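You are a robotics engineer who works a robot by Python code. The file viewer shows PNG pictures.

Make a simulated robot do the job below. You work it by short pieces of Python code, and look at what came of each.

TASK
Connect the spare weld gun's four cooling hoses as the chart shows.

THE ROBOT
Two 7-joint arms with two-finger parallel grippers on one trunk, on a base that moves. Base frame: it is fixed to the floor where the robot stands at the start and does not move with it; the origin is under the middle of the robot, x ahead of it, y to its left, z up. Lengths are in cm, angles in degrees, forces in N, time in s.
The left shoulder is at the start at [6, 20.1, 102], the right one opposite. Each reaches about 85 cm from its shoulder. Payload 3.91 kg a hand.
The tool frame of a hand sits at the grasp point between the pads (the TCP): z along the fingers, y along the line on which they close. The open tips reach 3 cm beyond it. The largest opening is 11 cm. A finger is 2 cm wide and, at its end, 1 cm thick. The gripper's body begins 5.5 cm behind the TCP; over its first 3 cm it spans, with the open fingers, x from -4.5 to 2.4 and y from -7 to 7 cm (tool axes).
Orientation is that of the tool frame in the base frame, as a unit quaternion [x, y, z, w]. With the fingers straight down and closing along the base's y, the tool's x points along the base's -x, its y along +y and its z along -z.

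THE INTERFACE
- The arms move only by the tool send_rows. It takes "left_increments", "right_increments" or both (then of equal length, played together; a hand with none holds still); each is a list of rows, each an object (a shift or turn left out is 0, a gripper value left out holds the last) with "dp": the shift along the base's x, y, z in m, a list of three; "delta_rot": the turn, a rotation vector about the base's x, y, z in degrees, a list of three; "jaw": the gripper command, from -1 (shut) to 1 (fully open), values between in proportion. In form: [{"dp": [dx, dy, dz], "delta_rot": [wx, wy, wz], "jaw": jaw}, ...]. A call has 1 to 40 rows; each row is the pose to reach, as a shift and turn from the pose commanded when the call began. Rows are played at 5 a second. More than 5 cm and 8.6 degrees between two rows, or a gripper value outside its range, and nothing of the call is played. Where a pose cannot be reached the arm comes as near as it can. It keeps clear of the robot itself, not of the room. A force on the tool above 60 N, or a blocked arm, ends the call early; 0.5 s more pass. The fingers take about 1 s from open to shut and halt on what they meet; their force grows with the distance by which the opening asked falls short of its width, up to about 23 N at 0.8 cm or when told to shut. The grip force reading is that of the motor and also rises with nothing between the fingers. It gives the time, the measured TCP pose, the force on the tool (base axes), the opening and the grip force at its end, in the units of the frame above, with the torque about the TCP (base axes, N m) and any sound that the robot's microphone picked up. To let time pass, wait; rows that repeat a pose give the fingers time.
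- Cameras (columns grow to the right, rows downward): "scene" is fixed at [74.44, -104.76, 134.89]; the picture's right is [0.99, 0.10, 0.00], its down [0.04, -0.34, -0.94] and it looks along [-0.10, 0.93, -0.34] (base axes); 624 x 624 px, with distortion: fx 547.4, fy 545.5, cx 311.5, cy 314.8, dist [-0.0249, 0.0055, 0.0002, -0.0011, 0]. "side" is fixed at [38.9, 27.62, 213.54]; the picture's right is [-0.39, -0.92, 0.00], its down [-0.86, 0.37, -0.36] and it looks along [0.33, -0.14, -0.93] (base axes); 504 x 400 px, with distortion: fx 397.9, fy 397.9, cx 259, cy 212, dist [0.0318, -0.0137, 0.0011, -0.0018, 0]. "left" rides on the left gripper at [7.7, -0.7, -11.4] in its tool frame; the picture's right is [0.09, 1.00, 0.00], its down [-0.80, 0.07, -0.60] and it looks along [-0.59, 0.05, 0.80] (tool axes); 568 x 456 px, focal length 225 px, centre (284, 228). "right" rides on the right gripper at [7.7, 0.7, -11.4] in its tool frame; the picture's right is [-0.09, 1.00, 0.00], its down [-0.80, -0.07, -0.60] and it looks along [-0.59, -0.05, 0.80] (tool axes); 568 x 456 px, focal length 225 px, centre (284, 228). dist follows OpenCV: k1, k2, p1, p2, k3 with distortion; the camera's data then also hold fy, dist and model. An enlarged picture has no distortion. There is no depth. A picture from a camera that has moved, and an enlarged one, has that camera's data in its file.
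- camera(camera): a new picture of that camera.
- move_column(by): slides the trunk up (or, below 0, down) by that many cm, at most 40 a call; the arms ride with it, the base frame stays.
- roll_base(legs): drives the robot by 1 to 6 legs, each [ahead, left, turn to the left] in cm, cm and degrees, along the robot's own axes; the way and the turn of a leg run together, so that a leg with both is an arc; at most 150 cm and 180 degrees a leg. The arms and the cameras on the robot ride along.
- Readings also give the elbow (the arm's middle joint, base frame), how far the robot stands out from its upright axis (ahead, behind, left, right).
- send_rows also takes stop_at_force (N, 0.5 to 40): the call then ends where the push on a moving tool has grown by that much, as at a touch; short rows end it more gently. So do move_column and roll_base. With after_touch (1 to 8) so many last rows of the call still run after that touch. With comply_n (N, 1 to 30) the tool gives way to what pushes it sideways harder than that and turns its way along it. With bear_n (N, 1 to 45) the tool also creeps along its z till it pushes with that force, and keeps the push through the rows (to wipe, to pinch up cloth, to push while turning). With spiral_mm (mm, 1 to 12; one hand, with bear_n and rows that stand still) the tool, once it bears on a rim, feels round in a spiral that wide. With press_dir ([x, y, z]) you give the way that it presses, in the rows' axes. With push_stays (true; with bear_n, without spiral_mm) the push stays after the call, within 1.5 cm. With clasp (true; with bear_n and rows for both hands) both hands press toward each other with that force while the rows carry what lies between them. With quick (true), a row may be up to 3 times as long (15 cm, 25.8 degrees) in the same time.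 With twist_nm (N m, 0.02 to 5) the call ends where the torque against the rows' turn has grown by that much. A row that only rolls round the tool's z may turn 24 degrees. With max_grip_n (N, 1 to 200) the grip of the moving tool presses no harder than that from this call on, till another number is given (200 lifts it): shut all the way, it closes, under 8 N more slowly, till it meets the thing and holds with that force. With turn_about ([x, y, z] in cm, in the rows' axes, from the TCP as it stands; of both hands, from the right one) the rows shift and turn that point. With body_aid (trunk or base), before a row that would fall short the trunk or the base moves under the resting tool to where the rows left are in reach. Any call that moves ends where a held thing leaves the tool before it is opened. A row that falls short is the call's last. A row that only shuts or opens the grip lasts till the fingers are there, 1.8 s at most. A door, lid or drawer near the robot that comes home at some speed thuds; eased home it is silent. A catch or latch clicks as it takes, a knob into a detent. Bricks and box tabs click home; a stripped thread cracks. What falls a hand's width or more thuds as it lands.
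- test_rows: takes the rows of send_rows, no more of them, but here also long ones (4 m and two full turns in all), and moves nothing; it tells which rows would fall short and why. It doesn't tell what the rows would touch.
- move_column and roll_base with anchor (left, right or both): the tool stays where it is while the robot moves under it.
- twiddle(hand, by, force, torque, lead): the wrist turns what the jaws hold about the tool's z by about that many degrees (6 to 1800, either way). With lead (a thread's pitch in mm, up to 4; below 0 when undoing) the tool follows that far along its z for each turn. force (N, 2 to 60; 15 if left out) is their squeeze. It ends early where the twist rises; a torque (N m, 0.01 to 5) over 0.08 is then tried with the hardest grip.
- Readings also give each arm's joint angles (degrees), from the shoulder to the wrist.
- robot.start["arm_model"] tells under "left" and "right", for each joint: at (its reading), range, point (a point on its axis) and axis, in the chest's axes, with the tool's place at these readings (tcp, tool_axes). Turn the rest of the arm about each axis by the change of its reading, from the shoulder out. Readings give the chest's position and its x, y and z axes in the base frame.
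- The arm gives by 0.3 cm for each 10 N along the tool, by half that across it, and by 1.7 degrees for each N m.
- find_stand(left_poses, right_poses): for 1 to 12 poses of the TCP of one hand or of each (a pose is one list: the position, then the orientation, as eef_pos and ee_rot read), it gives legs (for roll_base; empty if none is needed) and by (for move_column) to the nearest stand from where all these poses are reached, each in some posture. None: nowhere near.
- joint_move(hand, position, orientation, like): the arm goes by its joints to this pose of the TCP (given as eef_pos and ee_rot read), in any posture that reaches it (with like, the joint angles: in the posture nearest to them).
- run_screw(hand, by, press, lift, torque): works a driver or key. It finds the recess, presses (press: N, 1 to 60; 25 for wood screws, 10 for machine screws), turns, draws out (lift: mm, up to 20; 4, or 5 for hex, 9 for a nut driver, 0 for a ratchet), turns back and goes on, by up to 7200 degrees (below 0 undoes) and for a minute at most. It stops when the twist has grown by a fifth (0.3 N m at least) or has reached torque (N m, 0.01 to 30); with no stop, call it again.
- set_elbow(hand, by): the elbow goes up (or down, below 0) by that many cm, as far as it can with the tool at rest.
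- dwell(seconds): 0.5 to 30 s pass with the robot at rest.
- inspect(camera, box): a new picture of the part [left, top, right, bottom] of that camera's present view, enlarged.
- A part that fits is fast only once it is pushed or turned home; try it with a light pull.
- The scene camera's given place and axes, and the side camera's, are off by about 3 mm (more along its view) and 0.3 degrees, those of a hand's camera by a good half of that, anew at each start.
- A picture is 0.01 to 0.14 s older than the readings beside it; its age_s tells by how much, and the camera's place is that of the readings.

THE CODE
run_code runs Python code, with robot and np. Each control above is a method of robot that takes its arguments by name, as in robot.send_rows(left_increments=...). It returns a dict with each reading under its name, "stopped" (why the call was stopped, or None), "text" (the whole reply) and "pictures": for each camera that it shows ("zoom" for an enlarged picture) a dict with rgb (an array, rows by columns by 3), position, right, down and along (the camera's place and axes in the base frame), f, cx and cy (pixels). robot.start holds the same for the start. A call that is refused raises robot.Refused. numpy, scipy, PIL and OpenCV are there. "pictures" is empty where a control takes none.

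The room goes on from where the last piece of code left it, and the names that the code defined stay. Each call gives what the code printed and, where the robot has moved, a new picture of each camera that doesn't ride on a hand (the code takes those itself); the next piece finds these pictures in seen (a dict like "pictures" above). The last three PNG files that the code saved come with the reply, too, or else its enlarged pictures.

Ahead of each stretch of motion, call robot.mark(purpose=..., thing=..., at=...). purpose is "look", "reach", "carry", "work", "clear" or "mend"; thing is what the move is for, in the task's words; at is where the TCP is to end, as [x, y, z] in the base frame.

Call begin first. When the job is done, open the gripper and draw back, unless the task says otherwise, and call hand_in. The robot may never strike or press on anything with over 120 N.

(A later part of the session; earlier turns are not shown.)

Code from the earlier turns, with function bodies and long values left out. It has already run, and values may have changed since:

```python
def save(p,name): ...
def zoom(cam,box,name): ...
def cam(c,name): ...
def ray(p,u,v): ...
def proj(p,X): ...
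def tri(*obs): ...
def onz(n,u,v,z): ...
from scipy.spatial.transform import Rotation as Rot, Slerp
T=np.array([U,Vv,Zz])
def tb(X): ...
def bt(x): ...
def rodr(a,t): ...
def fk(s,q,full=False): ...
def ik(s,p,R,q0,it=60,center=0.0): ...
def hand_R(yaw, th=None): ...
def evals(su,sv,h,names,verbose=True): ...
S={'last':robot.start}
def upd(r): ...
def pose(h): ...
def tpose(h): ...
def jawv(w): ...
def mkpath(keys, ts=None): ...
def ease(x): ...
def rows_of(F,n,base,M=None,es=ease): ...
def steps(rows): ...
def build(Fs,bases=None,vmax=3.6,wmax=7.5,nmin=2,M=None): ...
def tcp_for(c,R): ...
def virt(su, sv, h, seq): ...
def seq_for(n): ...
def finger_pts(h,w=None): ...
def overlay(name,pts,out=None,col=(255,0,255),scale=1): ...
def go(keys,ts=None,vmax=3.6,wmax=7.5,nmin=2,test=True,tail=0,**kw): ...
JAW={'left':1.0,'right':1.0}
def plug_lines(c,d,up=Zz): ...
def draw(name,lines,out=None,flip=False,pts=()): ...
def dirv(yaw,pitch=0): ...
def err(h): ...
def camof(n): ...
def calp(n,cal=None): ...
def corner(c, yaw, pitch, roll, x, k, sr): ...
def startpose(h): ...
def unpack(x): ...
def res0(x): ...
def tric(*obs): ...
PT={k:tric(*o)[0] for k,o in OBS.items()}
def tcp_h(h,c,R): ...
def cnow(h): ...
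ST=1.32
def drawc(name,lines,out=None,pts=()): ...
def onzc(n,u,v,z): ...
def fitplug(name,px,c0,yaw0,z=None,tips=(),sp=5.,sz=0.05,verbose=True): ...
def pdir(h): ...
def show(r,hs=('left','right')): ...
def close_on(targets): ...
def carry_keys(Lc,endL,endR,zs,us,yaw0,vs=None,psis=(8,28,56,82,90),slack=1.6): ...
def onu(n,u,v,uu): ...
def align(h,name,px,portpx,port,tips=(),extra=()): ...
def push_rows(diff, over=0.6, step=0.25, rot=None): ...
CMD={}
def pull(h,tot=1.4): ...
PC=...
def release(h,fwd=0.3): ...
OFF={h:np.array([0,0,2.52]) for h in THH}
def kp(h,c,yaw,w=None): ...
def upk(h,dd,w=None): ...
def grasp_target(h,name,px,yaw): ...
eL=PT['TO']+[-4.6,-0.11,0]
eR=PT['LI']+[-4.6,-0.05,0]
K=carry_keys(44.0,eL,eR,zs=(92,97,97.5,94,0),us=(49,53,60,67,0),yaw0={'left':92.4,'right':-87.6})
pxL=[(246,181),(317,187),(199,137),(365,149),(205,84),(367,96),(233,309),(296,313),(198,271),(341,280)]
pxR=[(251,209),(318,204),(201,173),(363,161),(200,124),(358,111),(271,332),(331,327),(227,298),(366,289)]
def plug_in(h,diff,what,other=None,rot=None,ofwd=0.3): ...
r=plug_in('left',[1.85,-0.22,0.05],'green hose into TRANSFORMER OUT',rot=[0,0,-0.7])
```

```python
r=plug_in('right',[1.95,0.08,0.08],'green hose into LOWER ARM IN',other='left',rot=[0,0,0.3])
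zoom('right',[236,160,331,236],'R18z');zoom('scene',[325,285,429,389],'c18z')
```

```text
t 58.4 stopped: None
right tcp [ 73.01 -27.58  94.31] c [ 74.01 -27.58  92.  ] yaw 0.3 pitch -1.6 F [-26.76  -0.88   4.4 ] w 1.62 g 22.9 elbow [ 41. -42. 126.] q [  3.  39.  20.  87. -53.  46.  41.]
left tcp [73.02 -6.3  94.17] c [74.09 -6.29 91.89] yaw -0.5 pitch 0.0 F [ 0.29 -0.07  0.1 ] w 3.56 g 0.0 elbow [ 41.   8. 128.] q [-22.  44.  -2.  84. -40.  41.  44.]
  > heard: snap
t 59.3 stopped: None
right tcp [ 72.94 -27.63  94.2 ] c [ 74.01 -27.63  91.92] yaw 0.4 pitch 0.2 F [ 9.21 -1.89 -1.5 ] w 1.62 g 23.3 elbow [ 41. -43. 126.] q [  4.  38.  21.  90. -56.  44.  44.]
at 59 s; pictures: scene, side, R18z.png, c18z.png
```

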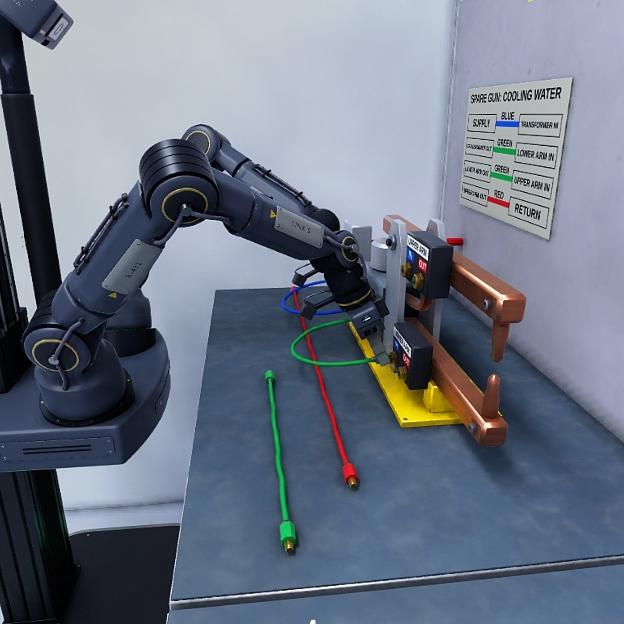

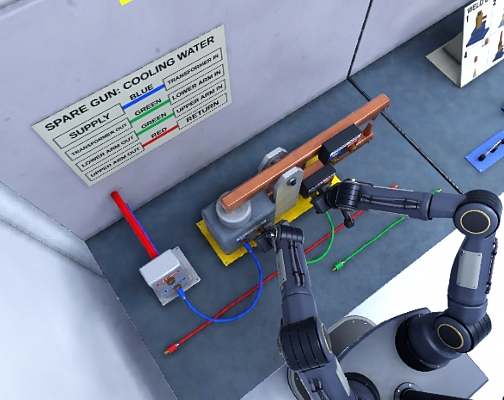

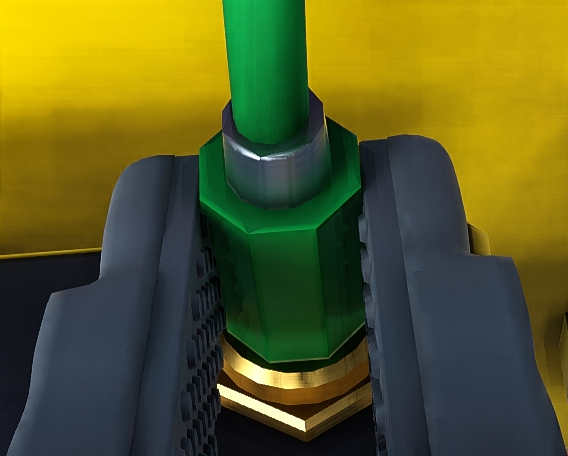

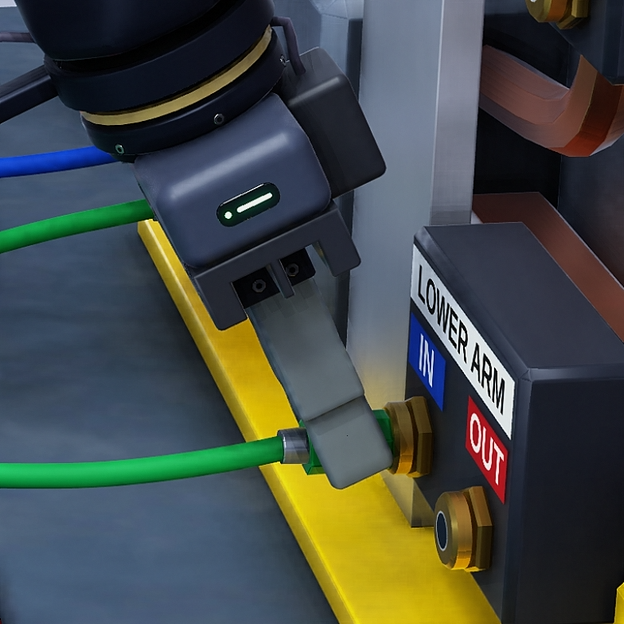

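```python
def virt2(dv,h,seq,du=0):
    d={}
    for s in seq:
        p0,R0=tpose(s); rows=[]
        for p,R,*_ in seq[s]:
            rows.append({'dp':list(bt(p-[du,dv,h]-p0)/100),'delta_rot':list(bt(Rot.from_matrix(R@R0.T).as_rotvec(degrees=True)))})
        d[s+'_increments']=rows
    return robot.test_rows(**d)['text']
g2L=np.r_[PC['g2'][0][:2],85.8];g2R=np.r_[PC['g2'][1][:2],85.8]
rL=np.r_[PC['red'][0][:2],85.8];rR=np.r_[PC['red'][1][:2],85.8]
def pe(k,g=0): return PT[k]-[1.3+g,0,0]
seqG={'left':[kp('left',[62,-18,100],30),kp('left',g2L+[0,0,5],90),kp('left',g2L,90),kp('left',g2L+[2,0,10],80),kp('left',[67,-13,100],0),kp('left',[67,-13,100],0),kp('left',[66,-16,106],0),kp('left',pe('UI',3.3),0),kp('left',pe('UI',-1.1),0)],
 'right':[kp('right',[62,-50,100],-30),kp('right',g2R+[0,0,5],-90),kp('right',g2R,-90),kp('right',g2R+[2,1,10],-80),kp('right',pe('LO',3.3),0),kp('right',pe('LO',-1.1),0),kp('right',[66,-48,98],-30),kp('right',[63,-58,96],-60),kp('right',[63,-58,96],-60)]}
seqR={'left':[kp('left',[60,15,105],60),kp('left',rL,90),kp('left',rL+[-12,-1,2],90),kp('left',[50,33,118],70),kp('left',[64,27,115],15),kp('left',pe('RET',3.3),0),kp('left',pe('RET',-1.1),0)],
 'right':[kp('right',[60,-55,100],-60),kp('right',rR,-90),kp('right',rR+[-12,1,2],-90),kp('right',[50,-50,120],-70),kp('right',[64,-41,118],-15),kp('right',pe('UO',3.3),0),kp('right',pe('UO',-1.1),0)]}
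for dv,h in [(0,0),(-8,0),(-13,0),(-16,0),(-13,6)]:
    print(dv,h,'G:',virt2(dv,h,seqG)[:300]);print('   R:',virt2(dv,h,seqR)[:300])
print(S['last']['chest position'],tb(S['last']['chest position']))
```

```text
0 0 G: left hand would fall short: row 9 (row 9: joint 4 at its end (1 is at the shoulder); short by 4.4 cm and 0.0 degrees; no clear posture reaches the last pose from here; it does with the base 0.0 cm ahead and -20.0 to the left; with body_aid the robot looks for a place from which the rows are in reach
   R: every row is in reach
-8 0 G: every row is in reach
   R: every row is in reach
-13 0 G: every row is in reach
   R: every row is in reach
-16 0 G: every row is in reach
   R: every row is in reach
-13 6 G: every row is in reach
   R: every row is in reach
[16.19, -8.91, 102.03] [ 13.81 -12.28 102.03]
at 59 s; pictures: scene, side
```

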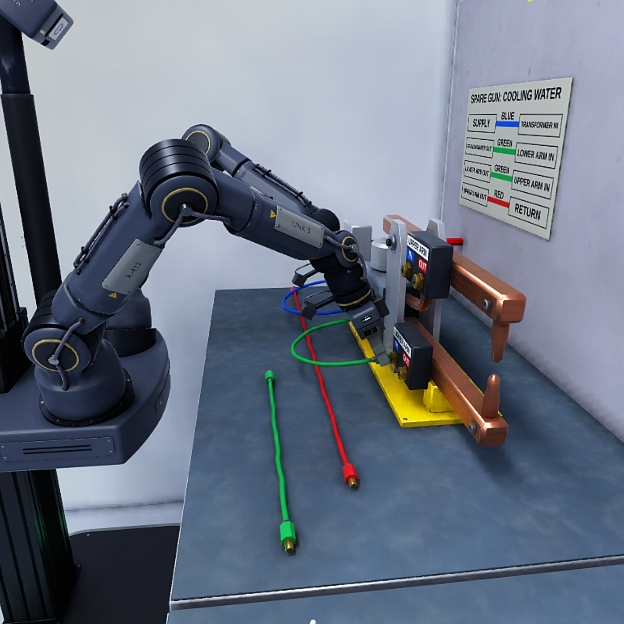

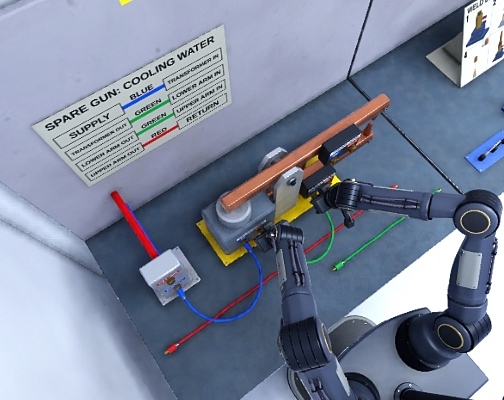

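```python
robot.mark(purpose='clear',thing='green hose',at=list(bt(kp('right',[64,-32,99],-25)[0])))
r=release('right',0.35)
r=go({'left':[upk('left',[-2.5,0,4.5]),kp('left',[64,-6,99],25,4)],'right':[upk('right',[-2.5,0,4.5]),kp('right',[64,-34,99],-25,4)]},ts=[0,0.45,1])
robot.mark(purpose='reach',thing='second green hose',at=list(bt(kp('left',g2L,90.6)[0])))
r=show(robot.roll_base(legs=[[0,-14,0]]));CMD={}
K={'left':[kp('left',g2L+[1.5,0,9],70,4),kp('left',g2L+[0,0,4],88,4),kp('left',g2L+[0,0,0.4],90.6,4)],
   'right':[kp('right',g2R+[1.5,2.5,9],-70,4),kp('right',g2R+[0,0.3,4],-87,4),kp('right',g2R+[0,0,0.4],-89.8,4)]}
r=go(K,ts=[0,0.52,0.78,1])
if r: zoom('left',[236,150,331,226],'L19z');zoom('right',[236,150,331,226],'R19z')
```

```text
t 60.2 stopped: None
right tcp [ 72.83 -27.35  94.18] c [ 73.91 -27.35  91.9 ] yaw 0.4 pitch 0.4 F [ 0.28 -0.58  0.  ] w 3.56 g 0.0 elbow [ 41. -42. 127.] q [  4.  38.  21.  90. -56.  44.  44.]
9 rows
t 63.2 stopped: None
left tcp [ 62.86  -6.29 101.38] c [63.83 -5.85 99.1 ] yaw 24.7 pitch -0.0 F [ 0.23 -0.36  0.7 ] w 3.97 g 0.1 elbow [ 33.   8. 133.] q [-40.  30.  -9.  96. -41.  56.  77.]
right tcp [ 63.44 -33.46 101.45] c [ 64.38 -33.92  99.16] yaw -25.2 pitch -0.3 F [-0.24 -0.15 -0.7 ] w 3.96 g 0.1 elbow [ 30. -44. 132.] q [  1.  18.  17. 103. -51.  54.  66.]
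t 64.8 stopped: None
left tcp [ 62.89 -20.25 101.27] c [ 63.86 -19.8   98.99] yaw 25.3 pitch -0.0 F [ 0.64  0.57 -0.4 ] w 3.97 g 0.0 elbow [ 33.  -6. 133.] q [-40.  30.  -9.  96. -41.  56.  77.]
right tcp [ 63.47 -47.52 101.37] c [ 64.42 -47.96  99.08] yaw -25.1 pitch -0.4 F [-0.44  0.31  0.2 ] w 3.96 g 0.1 elbow [ 30. -57. 132.] q [  1.  18.  17. 104. -51.  54.  65.]
15 rows
t 68.1 stopped: None
left tcp [ 52.98 -21.87  88.62] c [ 52.96 -20.8   86.34] yaw 90.5 pitch 0.0 F [0.76 0.65 0.  ] w 3.97 g 0.1 elbow [ 36. -17. 129.] q [-51.  49. -20. 100. -24.  63. 141.]
right tcp [ 53.13 -63.68  88.29] c [ 53.13 -64.74  86.  ] yaw -89.4 pitch -0.1 F [ 0.87  0.21 -0.5 ] w 3.96 g 0.1 elbow [ 33. -59. 131.] q [  9.  23.  -3. 115. -62.  51. 123.]
at 68 s; pictures: scene, side, L19z.png, R19z.png
```

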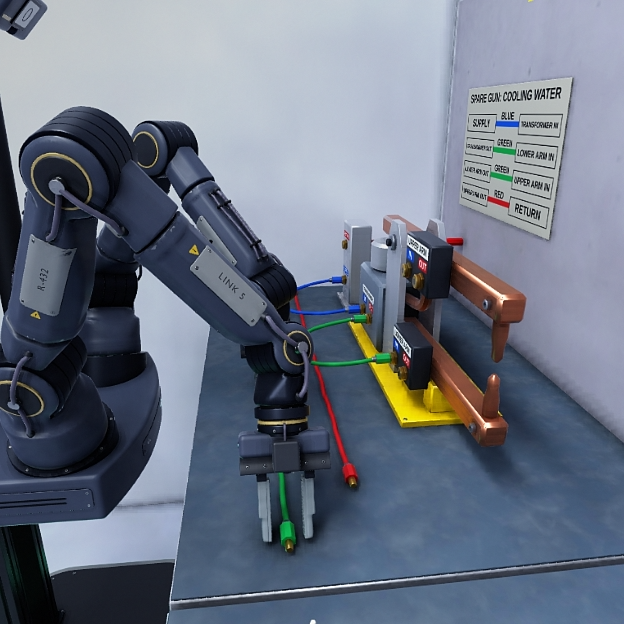

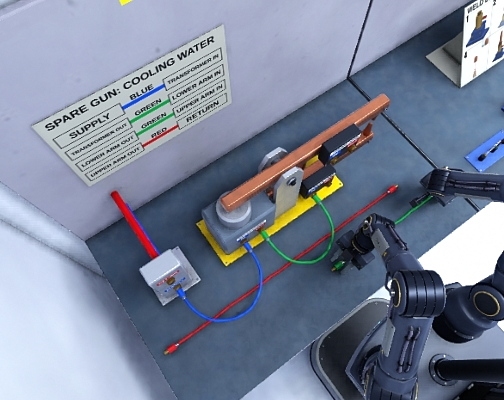

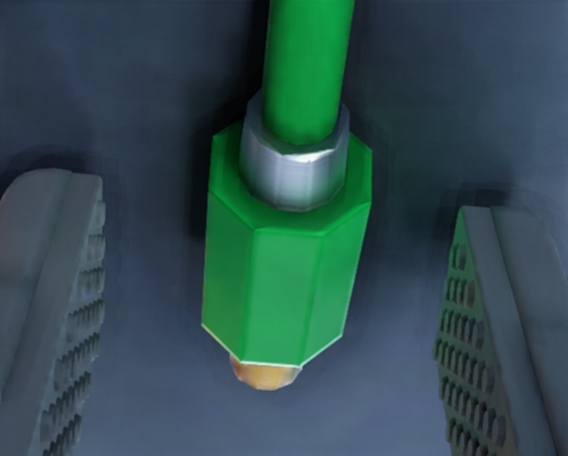

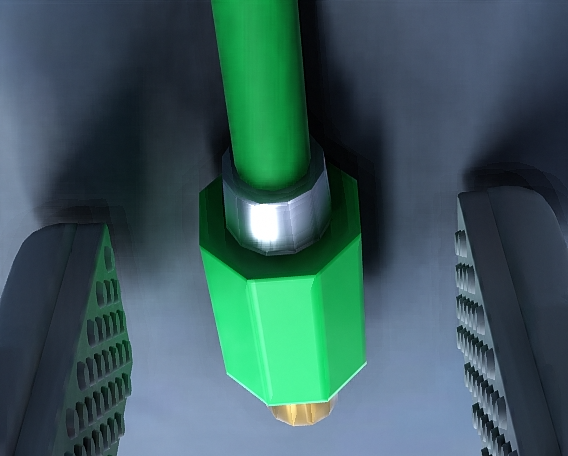

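```python
r=close_on({'left':cnow('left')+[-0.08,-0.02,-0.43],'right':cnow('right')+[-0.03,0,-0.28]})
zoom('left',[236,150,331,226],'L20z');zoom('right',[236,150,331,226],'R20z')
```

```text
left last step [-0.08 -0.02 -0.43]
right last step [-0.03  0.   -0.28]
t 69.3 stopped: None
left tcp [ 53.02 -21.93  88.2 ] c [ 53.01 -20.86  85.92] yaw 90.5 pitch 0.1 F [-0.17  1.06  0.  ] w 1.64 g 22.6 elbow [ 36. -17. 129.] q [-51.  50. -20. 100. -24.  62. 142.]
right tcp [ 53.06 -63.77  88.08] c [ 53.06 -64.84  85.8 ] yaw -89.9 pitch -0.0 F [-0.01 -1.84  2.5 ] w 1.63 g 23.1 elbow [ 33. -59. 130.] q [  9.  24.  -3. 116. -62.  50. 124.]
at 69 s; pictures: scene, side, L20z.png, R20z.png
```

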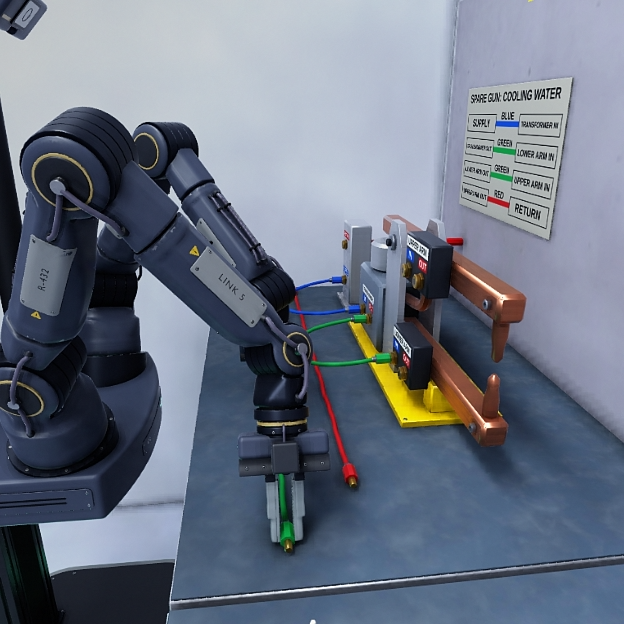

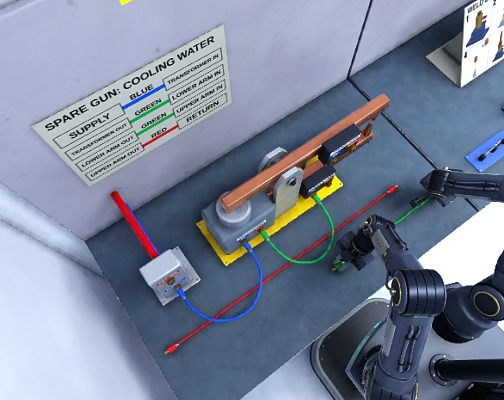

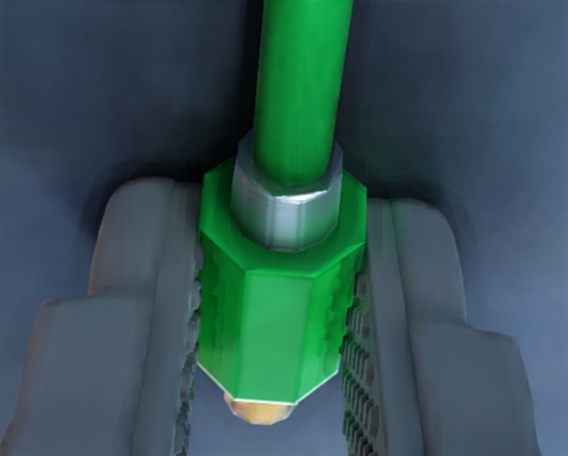

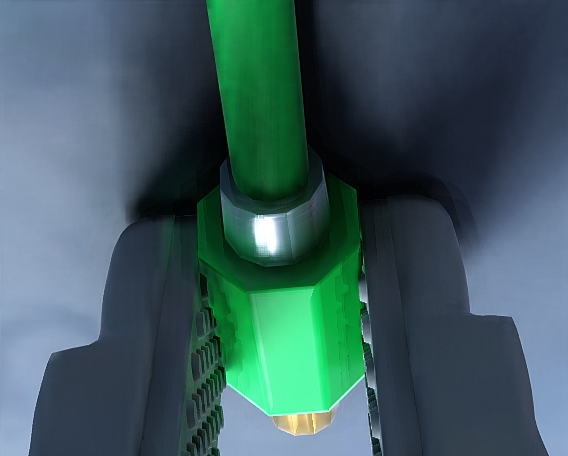

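```python
eR=PT['LO']+[-4.6,0,0];eL=np.array([68.5,-13.0,101.0])
K=carry_keys(44.0,eL,eR,zs=(92,97.5,98.5,95,0),us=(53.5,56,61,67,0),yaw0={'left':90.5,'right':-89.9})
for i,dz in ((1,0.5),(2,2.0),(3,6.0)): K['left'][i]=(K['left'][i][0]+[-0.25*dz,0,dz],K['left'][i][1])
for h in K: print(h,[ (k[0]+k[1]@OFF[h]).round(1).tolist() for k in K[h]])
robot.mark(purpose='carry',thing='second green hose',at=list(bt(K['right'][-1][0])))
r=go(K,ts=[0,0.18,0.37,0.62,0.87,1],vmax=3.0,wmax=6.5)
if r:
    zoom('right',[236,165,331,241],'R21z');zoom('scene',[345,315,449,419],'c21z')
```

```text
left [[53.5, -21.7, 92.0], [55.9, -18.9, 98.0], [60.5, -14.5, 100.5], [65.5, -12.4, 101.0], [68.5, -13.0, 101.0]]
right [[53.5, -64.0, 92.0], [56.0, -59.0, 97.5], [61.0, -48.1, 98.5], [67.0, -36.8, 95.0], [70.8, -34.2, 92.0]]
24 rows
t 75.1 stopped: None
left tcp [ 67.24 -12.91 103.29] c [ 68.3  -12.91 101.  ] yaw 0.1 pitch -0.2 F [ 0.61 -0.04 -0.4 ] w 1.65 g 23.4 elbow [ 32.  -1. 133.] q [-24.  24.  -7.  94. -32.  47.  33.]
right tcp [ 69.63 -34.09  94.51] c [ 70.71 -34.09  92.23] yaw 0.0 pitch 0.2 F [-0.11 -0.49 -0.1 ] w 1.7 g 22.8 elbow [ 40. -53. 128.] q [ -6.  39.  20.  94. -60.  46.  58.]
at 75 s; pictures: scene, side, R21z.png, c21z.png
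```

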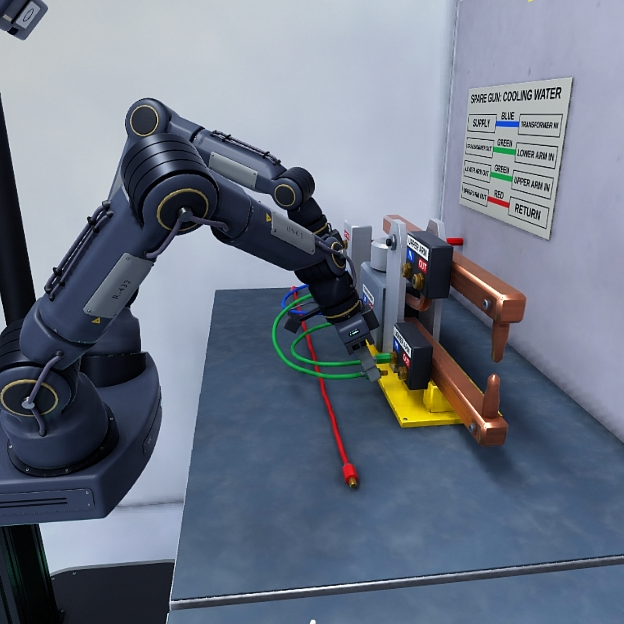

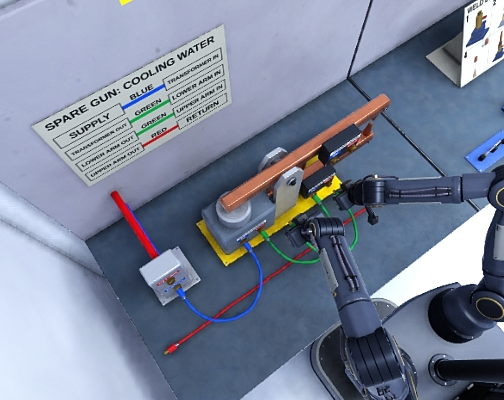

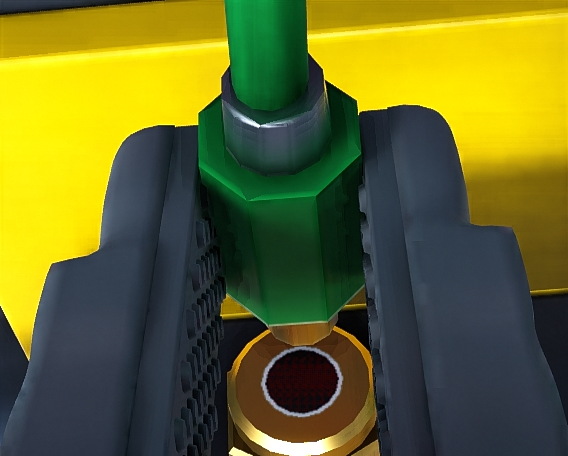

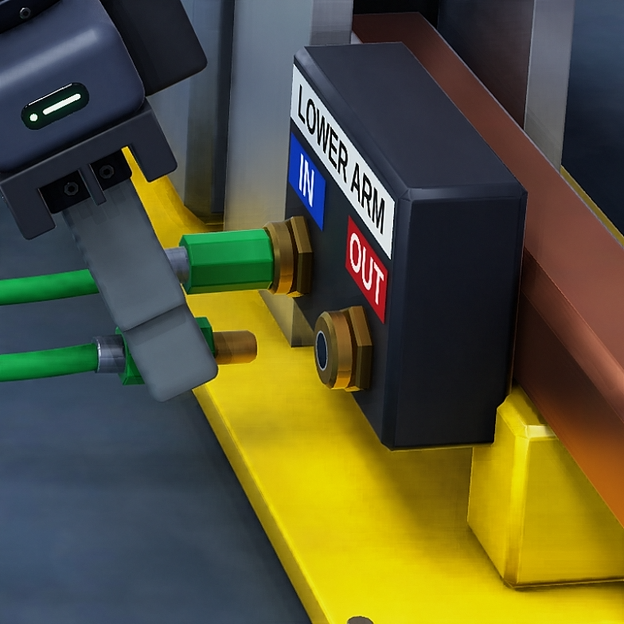

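```python
pxR=[(250,200),(317,196),(198,163),(362,152),(198,113),(357,100),(270,327),(330,322),(226,291),(366,283)]
aR=align('right','R21z',pxR,(302,381),'LO',tips=[('c21z',256,346)],extra=[('c21z',322,351)])
```

```text
R21z c [ 70.79 -33.86  92.01] yaw,pitch,roll [-0.35  1.35 -0.34] rms 0.78
right tip [ 73.41 -33.87  92.07] port by hand cam [ 75.4  -34.01  91.96] port fixed [ 75.4  -34.19  91.95] diff [ 2.   -0.13 -0.11]
  tri (array([ 75.47, -34.02,  91.89]), [0.03, 0.03])
  plug in tool [0.02 0.23 2.76]
at 75 s; pictures: none, as the robot has not moved
```

```python
r=plug_in('right',[2.03,-0.13,-0.17],'second green hose into LOWER ARM OUT',rot=[0,0.4,0.2])
zoom('right',[236,160,331,236],'R22z');zoom('scene',[345,315,449,419],'c22z')
```

```text
t 77.9 stopped: None
right tcp [ 73.17 -34.18  94.38] c [ 74.2  -34.18  92.08] yaw 0.3 pitch -1.0 F [-22.03  -3.09   7.3 ] w 1.7 g 22.8 elbow [ 43. -53. 125.] q [ -4.  45.  22.  84. -58.  50.  51.]
  > heard: snap
t 78.9 stopped: None
right tcp [ 73.   -34.14  94.28] c [ 74.07 -34.12  92.  ] yaw 0.4 pitch 0.0 F [ 9.47 -0.31 -1.1 ] w 1.64 g 23.0 elbow [ 43. -53. 126.] q [ -4.  43.  22.  86. -59.  48.  53.]
at 79 s; pictures: scene, side, R22z.png, c22z.png
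```

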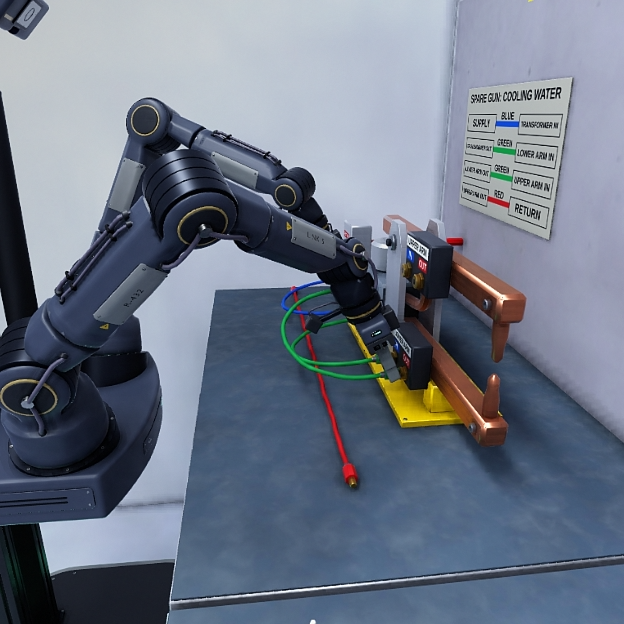

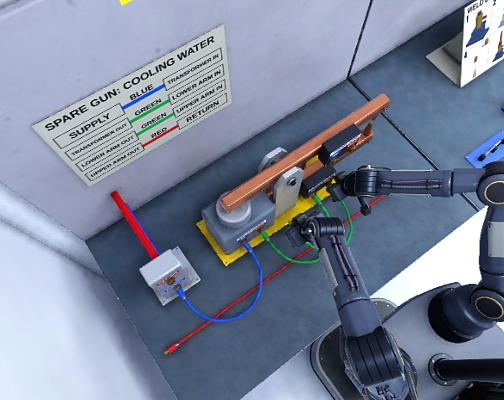

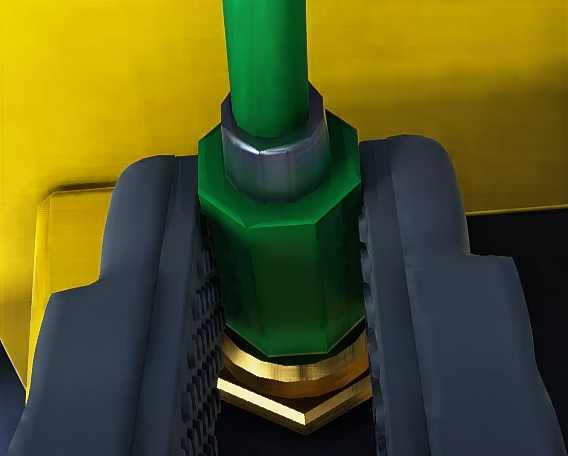

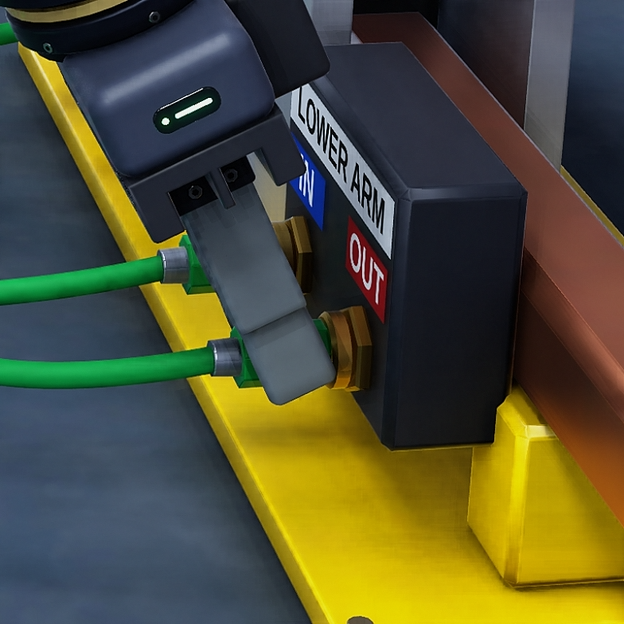

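```python
robot.mark(purpose='clear',thing='second green hose',at=list(bt(kp('right',[63,-60,95],-70)[0])))
r=release('right',0.35)
eL=PT['UI']+[-4.6,-0.05,0]
K={'right':[upk('right',[-2.3,-0.2,4.5]),kp('right',[67,-48,98],-20,4),kp('right',[63.5,-58,96],-55,4),kp('right',[63,-60,95],-70,4)],
   'left':[upk('left',[0,0,0.3]),kp('left',[68.3,-16.5,105.5],0),kp('left',[68.8,-25,109.8],0),kp('left',eL,0)]}
robot.mark(purpose='carry',thing='second green hose',at=list(bt(K['left'][-1][0])))
r=go(K,ts={'right':[0,0.17,0.45,0.75,1],'left':[0,0.2,0.48,0.75,1]},vmax=3.2,wmax=7)
if r:
    zoom('left',[236,165,331,241],'L23z');zoom('scene',[345,215,449,319],'c23z')
```

```text
t 79.8 stopped: None
right tcp [ 72.98 -34.24  94.15] c [ 74.03 -34.22  91.86] yaw 0.4 pitch -0.5 F [1.16 0.15 0.  ] w 3.55 g 0.0 elbow [ 43. -53. 125.] q [ -4.  44.  22.  86. -58.  49.  52.]
26 rows
t 86.0 stopped: None
right tcp [ 62.9  -58.94  97.3 ] c [ 63.26 -59.94  95.02] yaw -69.7 pitch -0.0 F [-0.87  1.12  0.4 ] w 3.94 g 0.1 elbow [ 33. -58. 130.] q [  5.  24.   8.  98. -55.  63.  98.]
left tcp [ 69.63 -32.73 112.86] c [ 70.69 -32.72 110.57] yaw 0.0 pitch -0.2 F [ 0.13  0.59 -0.3 ] w 1.66 g 23.1 elbow [ 37. -12. 130.] q [-42.  44.  -3.  56. -30.  74.  43.]
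at 86 s; pictures: scene, side, L23z.png, c23z.png
```

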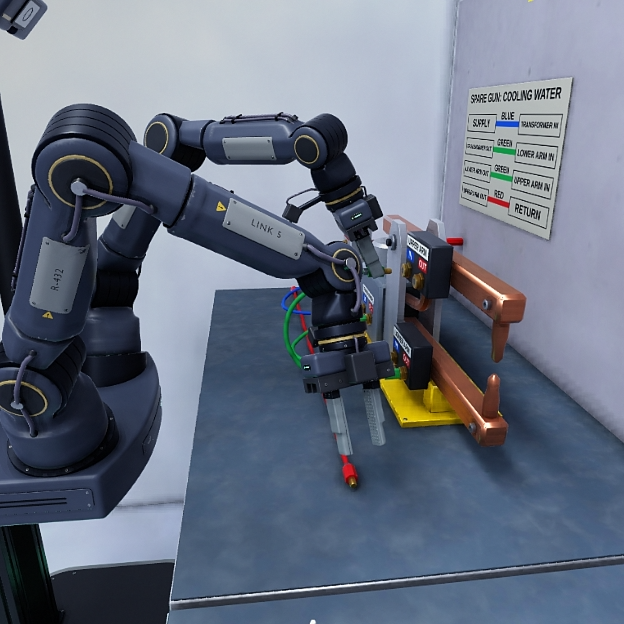

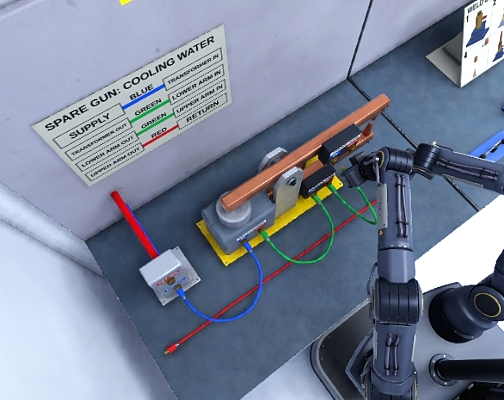

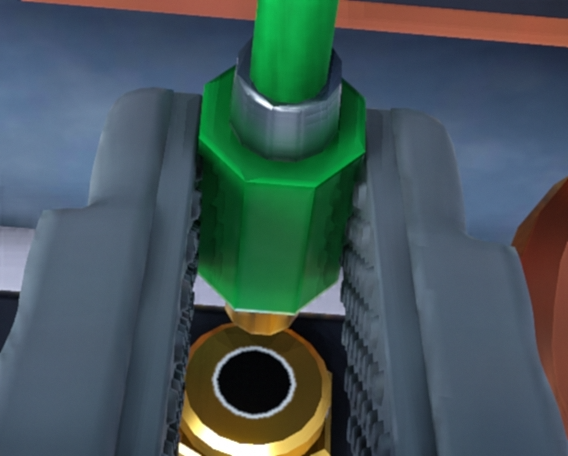

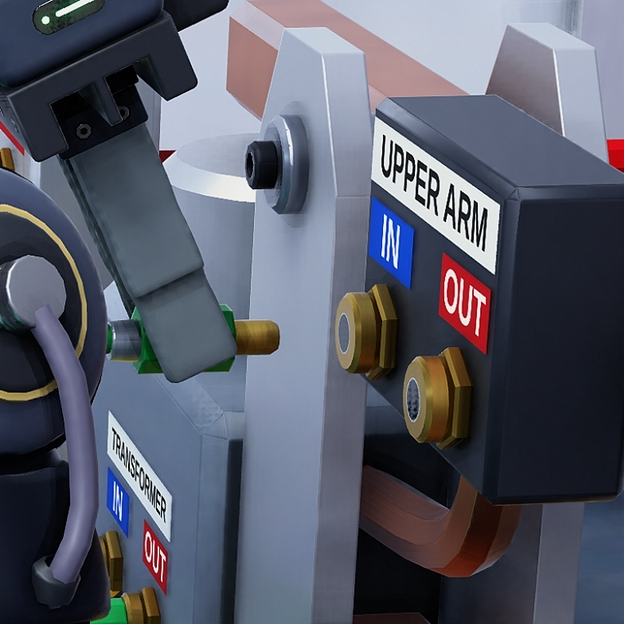

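```python
pxL=[(245,181),(316,187),(199,137),(365,149),(204,84),(367,96),(233,309),(296,313),(198,271),(341,280)]
aL=align('left','L23z',pxL,(254.5,381.5),'UI',tips=[('c23z',277,336.5)],extra=[('c23z',343.5,333)])
```

```text
L23z c [ 70.74 -32.82 110.49] yaw,pitch,roll [ 1.19 -0.36  0.92] rms 0.64
left tip [ 73.36 -32.77 110.47] port by hand cam [ 75.36 -32.75 110.53] port fixed [ 75.36 -32.52 110.52] diff [2.   0.01 0.06]
  tri (array([ 75.29, -32.76, 110.57]), [0.01, 0.01])
  plug in tool [-0.01 -0.1   2.62]
at 86 s; pictures: none, as the robot has not moved
```

```python
r=plug_in('left',[2.0,0.03,0.04],'second green hose into UPPER ARM IN',rot=[0,0,-0.7])
zoom('left',[236,160,331,236],'L24z');zoom('scene',[345,215,449,319],'c24z')
```

```text
t 88.8 stopped: None
left tcp [ 73.14 -32.56 112.84] c [ 74.15 -32.55 110.53] yaw -0.4 pitch -1.4 F [-24.24   3.88  -0.1 ] w 1.66 g 22.6 elbow [ 40. -14. 128.] q [-38.  52.  -2.  43. -29.  79.  36.]
  > heard: snap
t 89.7 stopped: None
left tcp [ 73.06 -32.6  112.74] c [ 74.13 -32.59 110.46] yaw -0.4 pitch 0.2 F [ 5.47 -0.73  2.  ] w 1.64 g 22.7 elbow [ 39. -13. 128.] q [-39.  49.  -3.  47. -30.  76.  38.]
at 90 s; pictures: scene, side, L24z.png, c24z.png
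```

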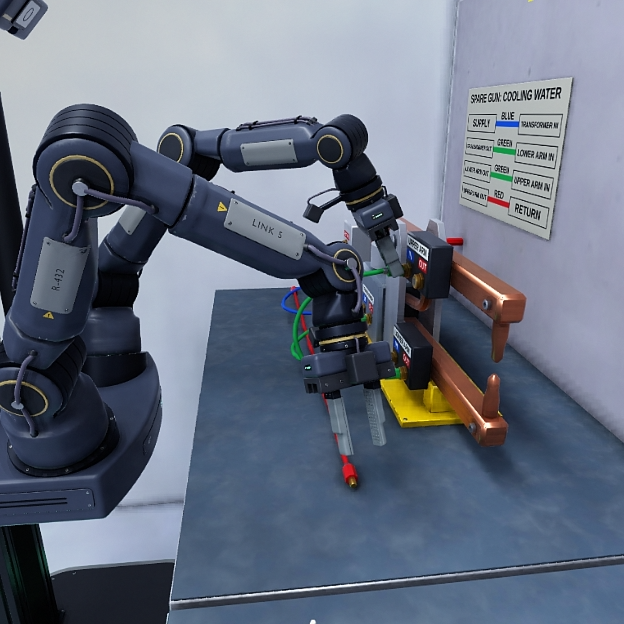

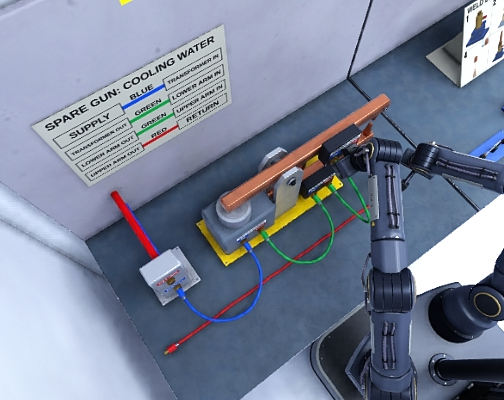

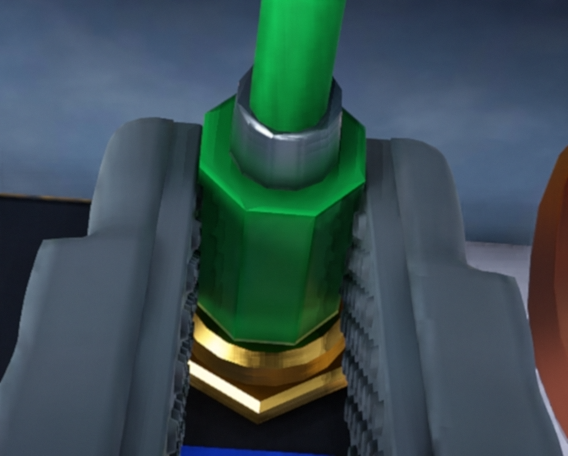

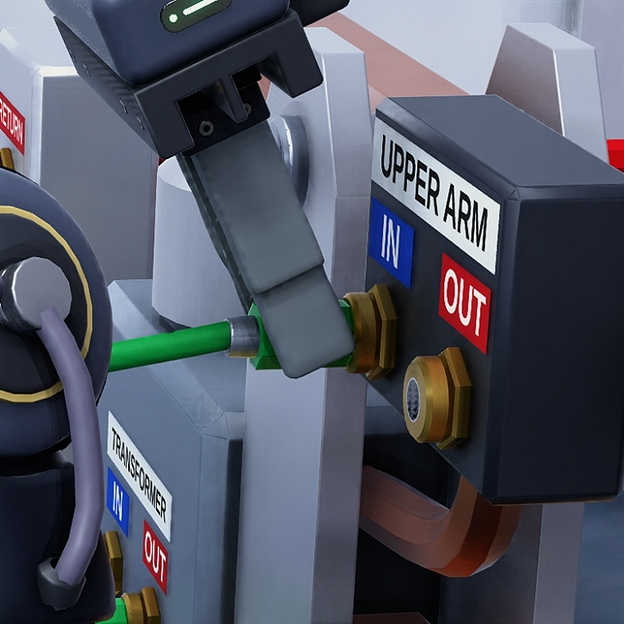

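```python
robot.mark(purpose='clear',thing='second green hose',at=list(bt(tpose('left')[0]+[-2.5,0,4.5])))
r=release('left',0.25)
K={'left':[upk('left',[-2.5,0.3,4.5]),kp('left',[65,-12,114],20,4),kp('left',[62.5,20,104],65,4),kp('left',rL+[0,-0.3,7],88,4)]}
robot.mark(purpose='reach',thing='red hose',at=list(bt(kp('left',rL,89.3)[0])))
r=go(K,ts=[0,0.12,0.38,0.74,1],vmax=4.2,wmax=7.5)
zoom('side',[290,150,410,270],'s25z');zoom('scene',[270,250,430,410],'c25z')
```

```text
t 90.6 stopped: None
left tcp [ 72.86 -32.57 112.74] c [ 73.92 -32.57 110.45] yaw -0.9 pitch -0.1 F [-0.39 -1.25  0.1 ] w 3.54 g 0.1 elbow [ 39. -14. 128.] q [-39.  49.  -2.  47. -29.  76.  37.]
31 rows
t 97.8 stopped: None
left tcp [63.22 35.04 95.06] c [63.25 36.09 92.77] yaw 88.2 pitch -0.1 F [-0.54  1.25  0.4 ] w 3.89 g 0.1 elbow [ 40.   8. 125.] q [ 15.  39. -31.  64. -20.  54.  60.]
at 98 s; pictures: scene, side, s25z.png, c25z.png
```

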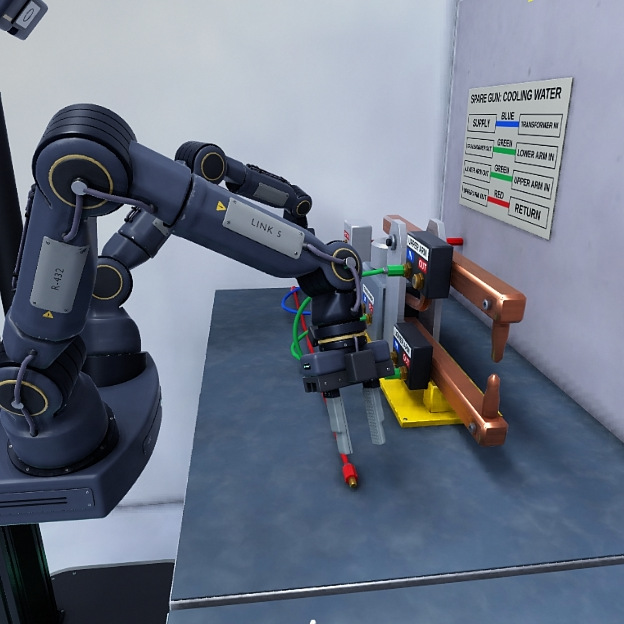

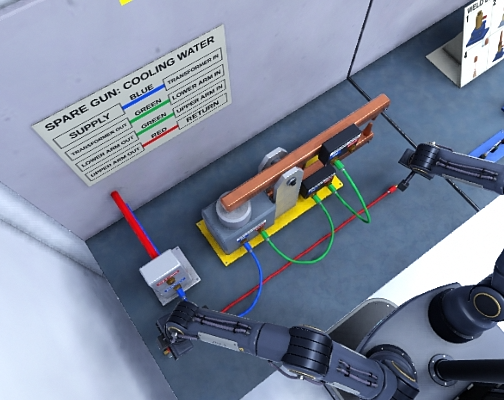

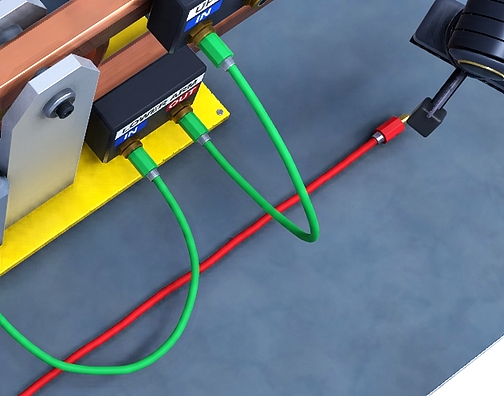

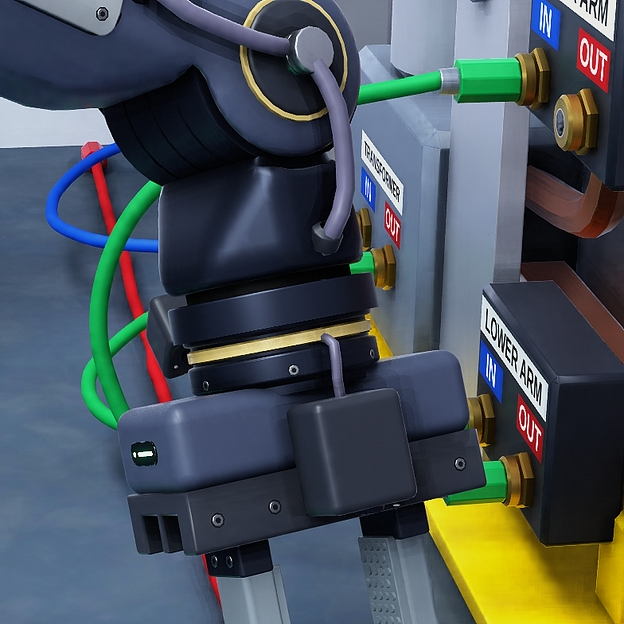

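```python
K={'left':[kp('left',rL+[0,-0.1,3.2],89,4),kp('left',rL+[0,0,0.4],89.3,4)],
   'right':[kp('right',rR+[0,-0.8,3.8],-89,4),kp('right',rR+[0,0,0.4],-91.3,4)]}
r=go(K,ts=[0,0.66,1],nmin=8)
if r: zoom('left',[236,150,331,226],'L26z');zoom('right',[236,150,331,226],'R26z')
```

```text
8 rows
t 100.4 stopped: None
left tcp [63.19 35.38 88.63] c [63.2  36.44 86.34] yaw 89.2 pitch -0.3 F [-0.29  0.07  0.2 ] w 3.89 g 0.0 elbow [ 42.   9. 122.] q [ 17.  44. -31.  66. -19.  47.  64.]
right tcp [ 63.13 -52.54  88.26] c [ 63.09 -53.61  85.98] yaw -91.0 pitch 0.3 F [ 0.44 -0.31  0.2 ] w 3.94 g 0.1 elbow [ 41. -54. 127.] q [ -3.  40.   3.  94. -54.  65. 129.]
at 100 s; pictures: scene, side, L26z.png, R26z.png
```

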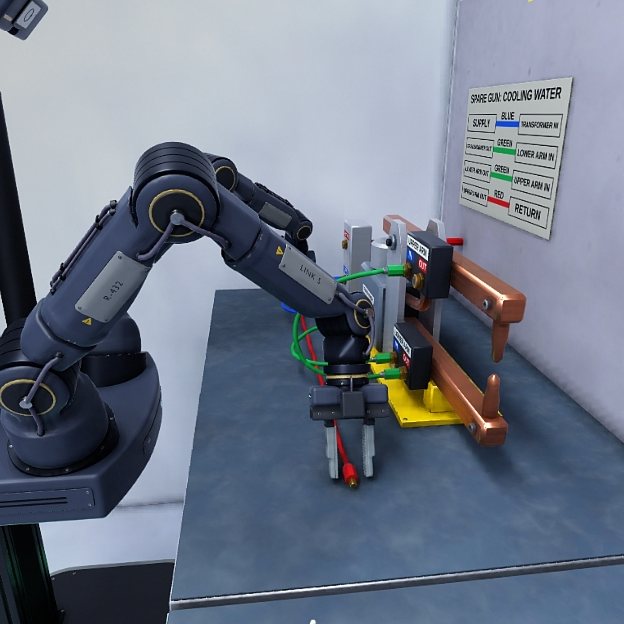

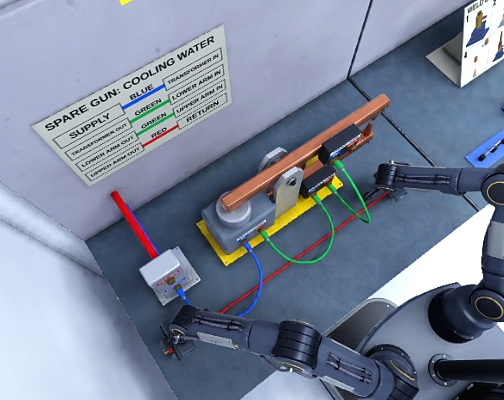

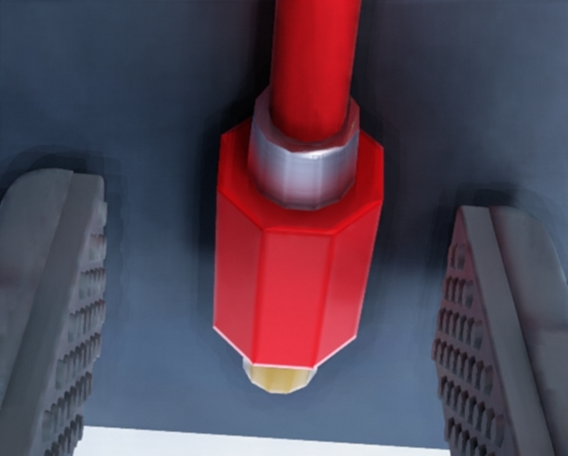

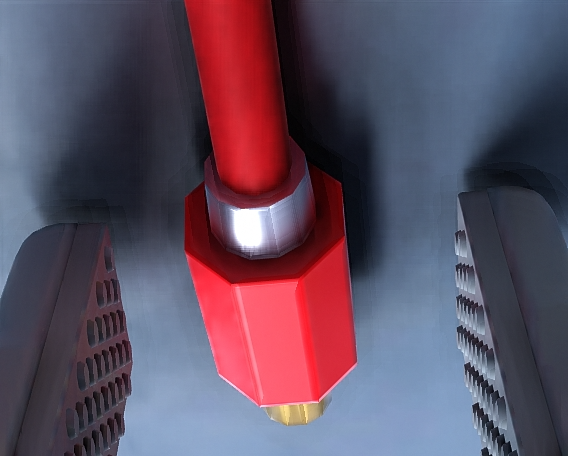

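```python
r=close_on({'left':cnow('left')+[-0.19,-0.02,-0.47],'right':cnow('right')+[-0.19,0,-0.24]})
zoom('left',[236,150,331,226],'L27z');zoom('right',[236,150,331,226],'R27z')
```

```text
left last step [-0.19 -0.02 -0.47]
right last step [-0.19  0.   -0.24]
t 101.6 stopped: None
left tcp [63.14 35.43 88.03] c [63.14 36.49 85.74] yaw 89.6 pitch -0.3 F [-0.63 -0.06  1.  ] w 1.63 g 23.0 elbow [ 42.   9. 122.] q [ 17.  45. -32.  66. -19.  47.  64.]
right tcp [ 63.   -52.69  88.25] c [ 62.97 -53.76  85.97] yaw -91.5 pitch 0.1 F [ 0.02 -0.82  0.  ] w 1.63 g 23.2 elbow [ 41. -54. 127.] q [ -3.  40.   3.  95. -54.  64. 130.]
at 102 s; pictures: scene, side, L27z.png, R27z.png
```

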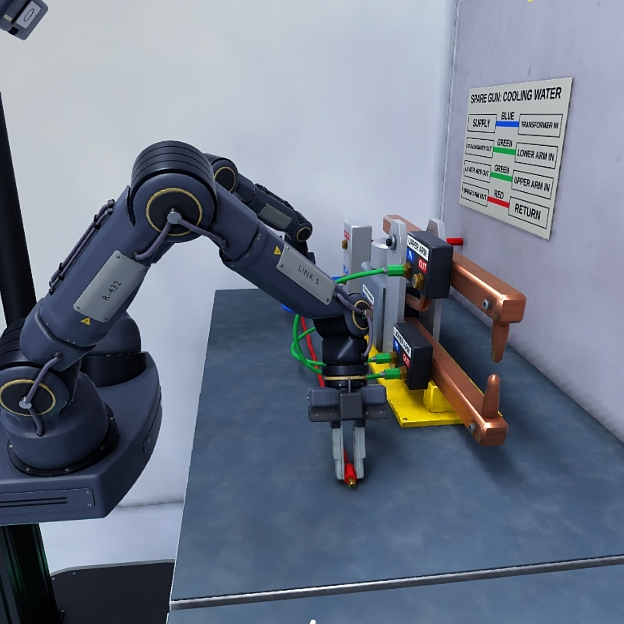

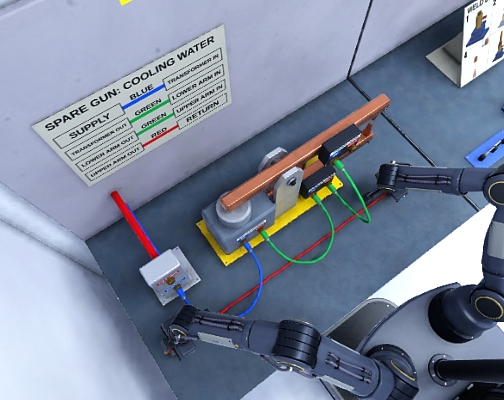

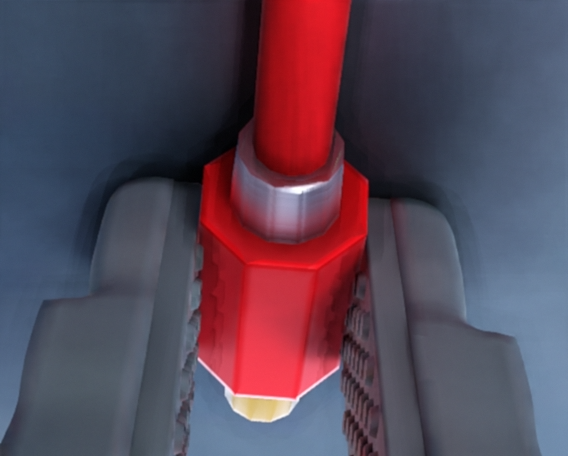

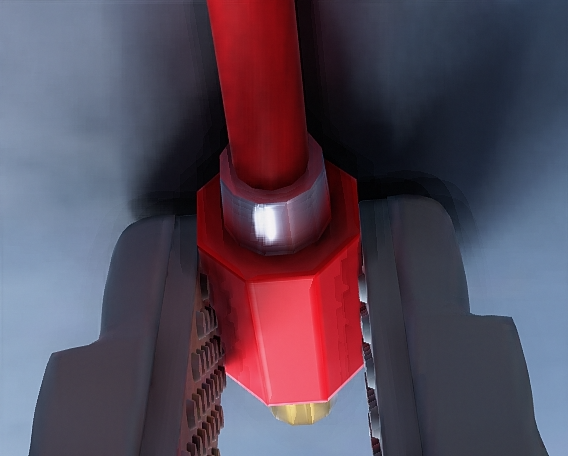

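```python
OFF['right']=np.array([0.1,0,2.68]);OFF['left']=np.array([0.03,0,2.58])
K={'left':[kp('left',[58,35.8,87.2],89.5),kp('left',[51,35.6,88.3],89.5),kp('left',[49.3,35.4,94],88),kp('left',[49.5,34.6,104],78)],
   'right':[kp('right',[58,-53.1,87.2],-91),kp('right',[51,-52.9,88.3],-91),kp('right',[49.3,-52.7,94.5],-89),kp('right',[49.5,-51.6,106],-78)]}
robot.mark(purpose='carry',thing='red hose',at=list(bt(kp('right',PT['UO']-[4.6,0,0],0)[0])))
r=go(K,ts=[0,0.22,0.48,0.7,1],vmax=2.8,wmax=6)
```

```text
17 rows
t 105.6 stopped: None
left tcp [ 49.14  33.75 106.48] c [ 49.37  34.8  104.14] yaw 78.1 pitch 0.3 F [-0.68  0.16 -0.6 ] w 1.63 g 23.2 elbow [ 24.   6. 134.] q [  5.   8. -36.  86. -30.  56.  47.]
right tcp [ 49.43 -50.59 108.61] c [ 49.64 -51.61 106.14] yaw -77.7 pitch 0.1 F [ 1.15  0.56 -0.7 ] w 1.63 g 22.6 elbow [ 21. -57. 134.] q [-13.   3.  11. 109. -43.  86. 111.]
at 106 s; pictures: scene, side
```

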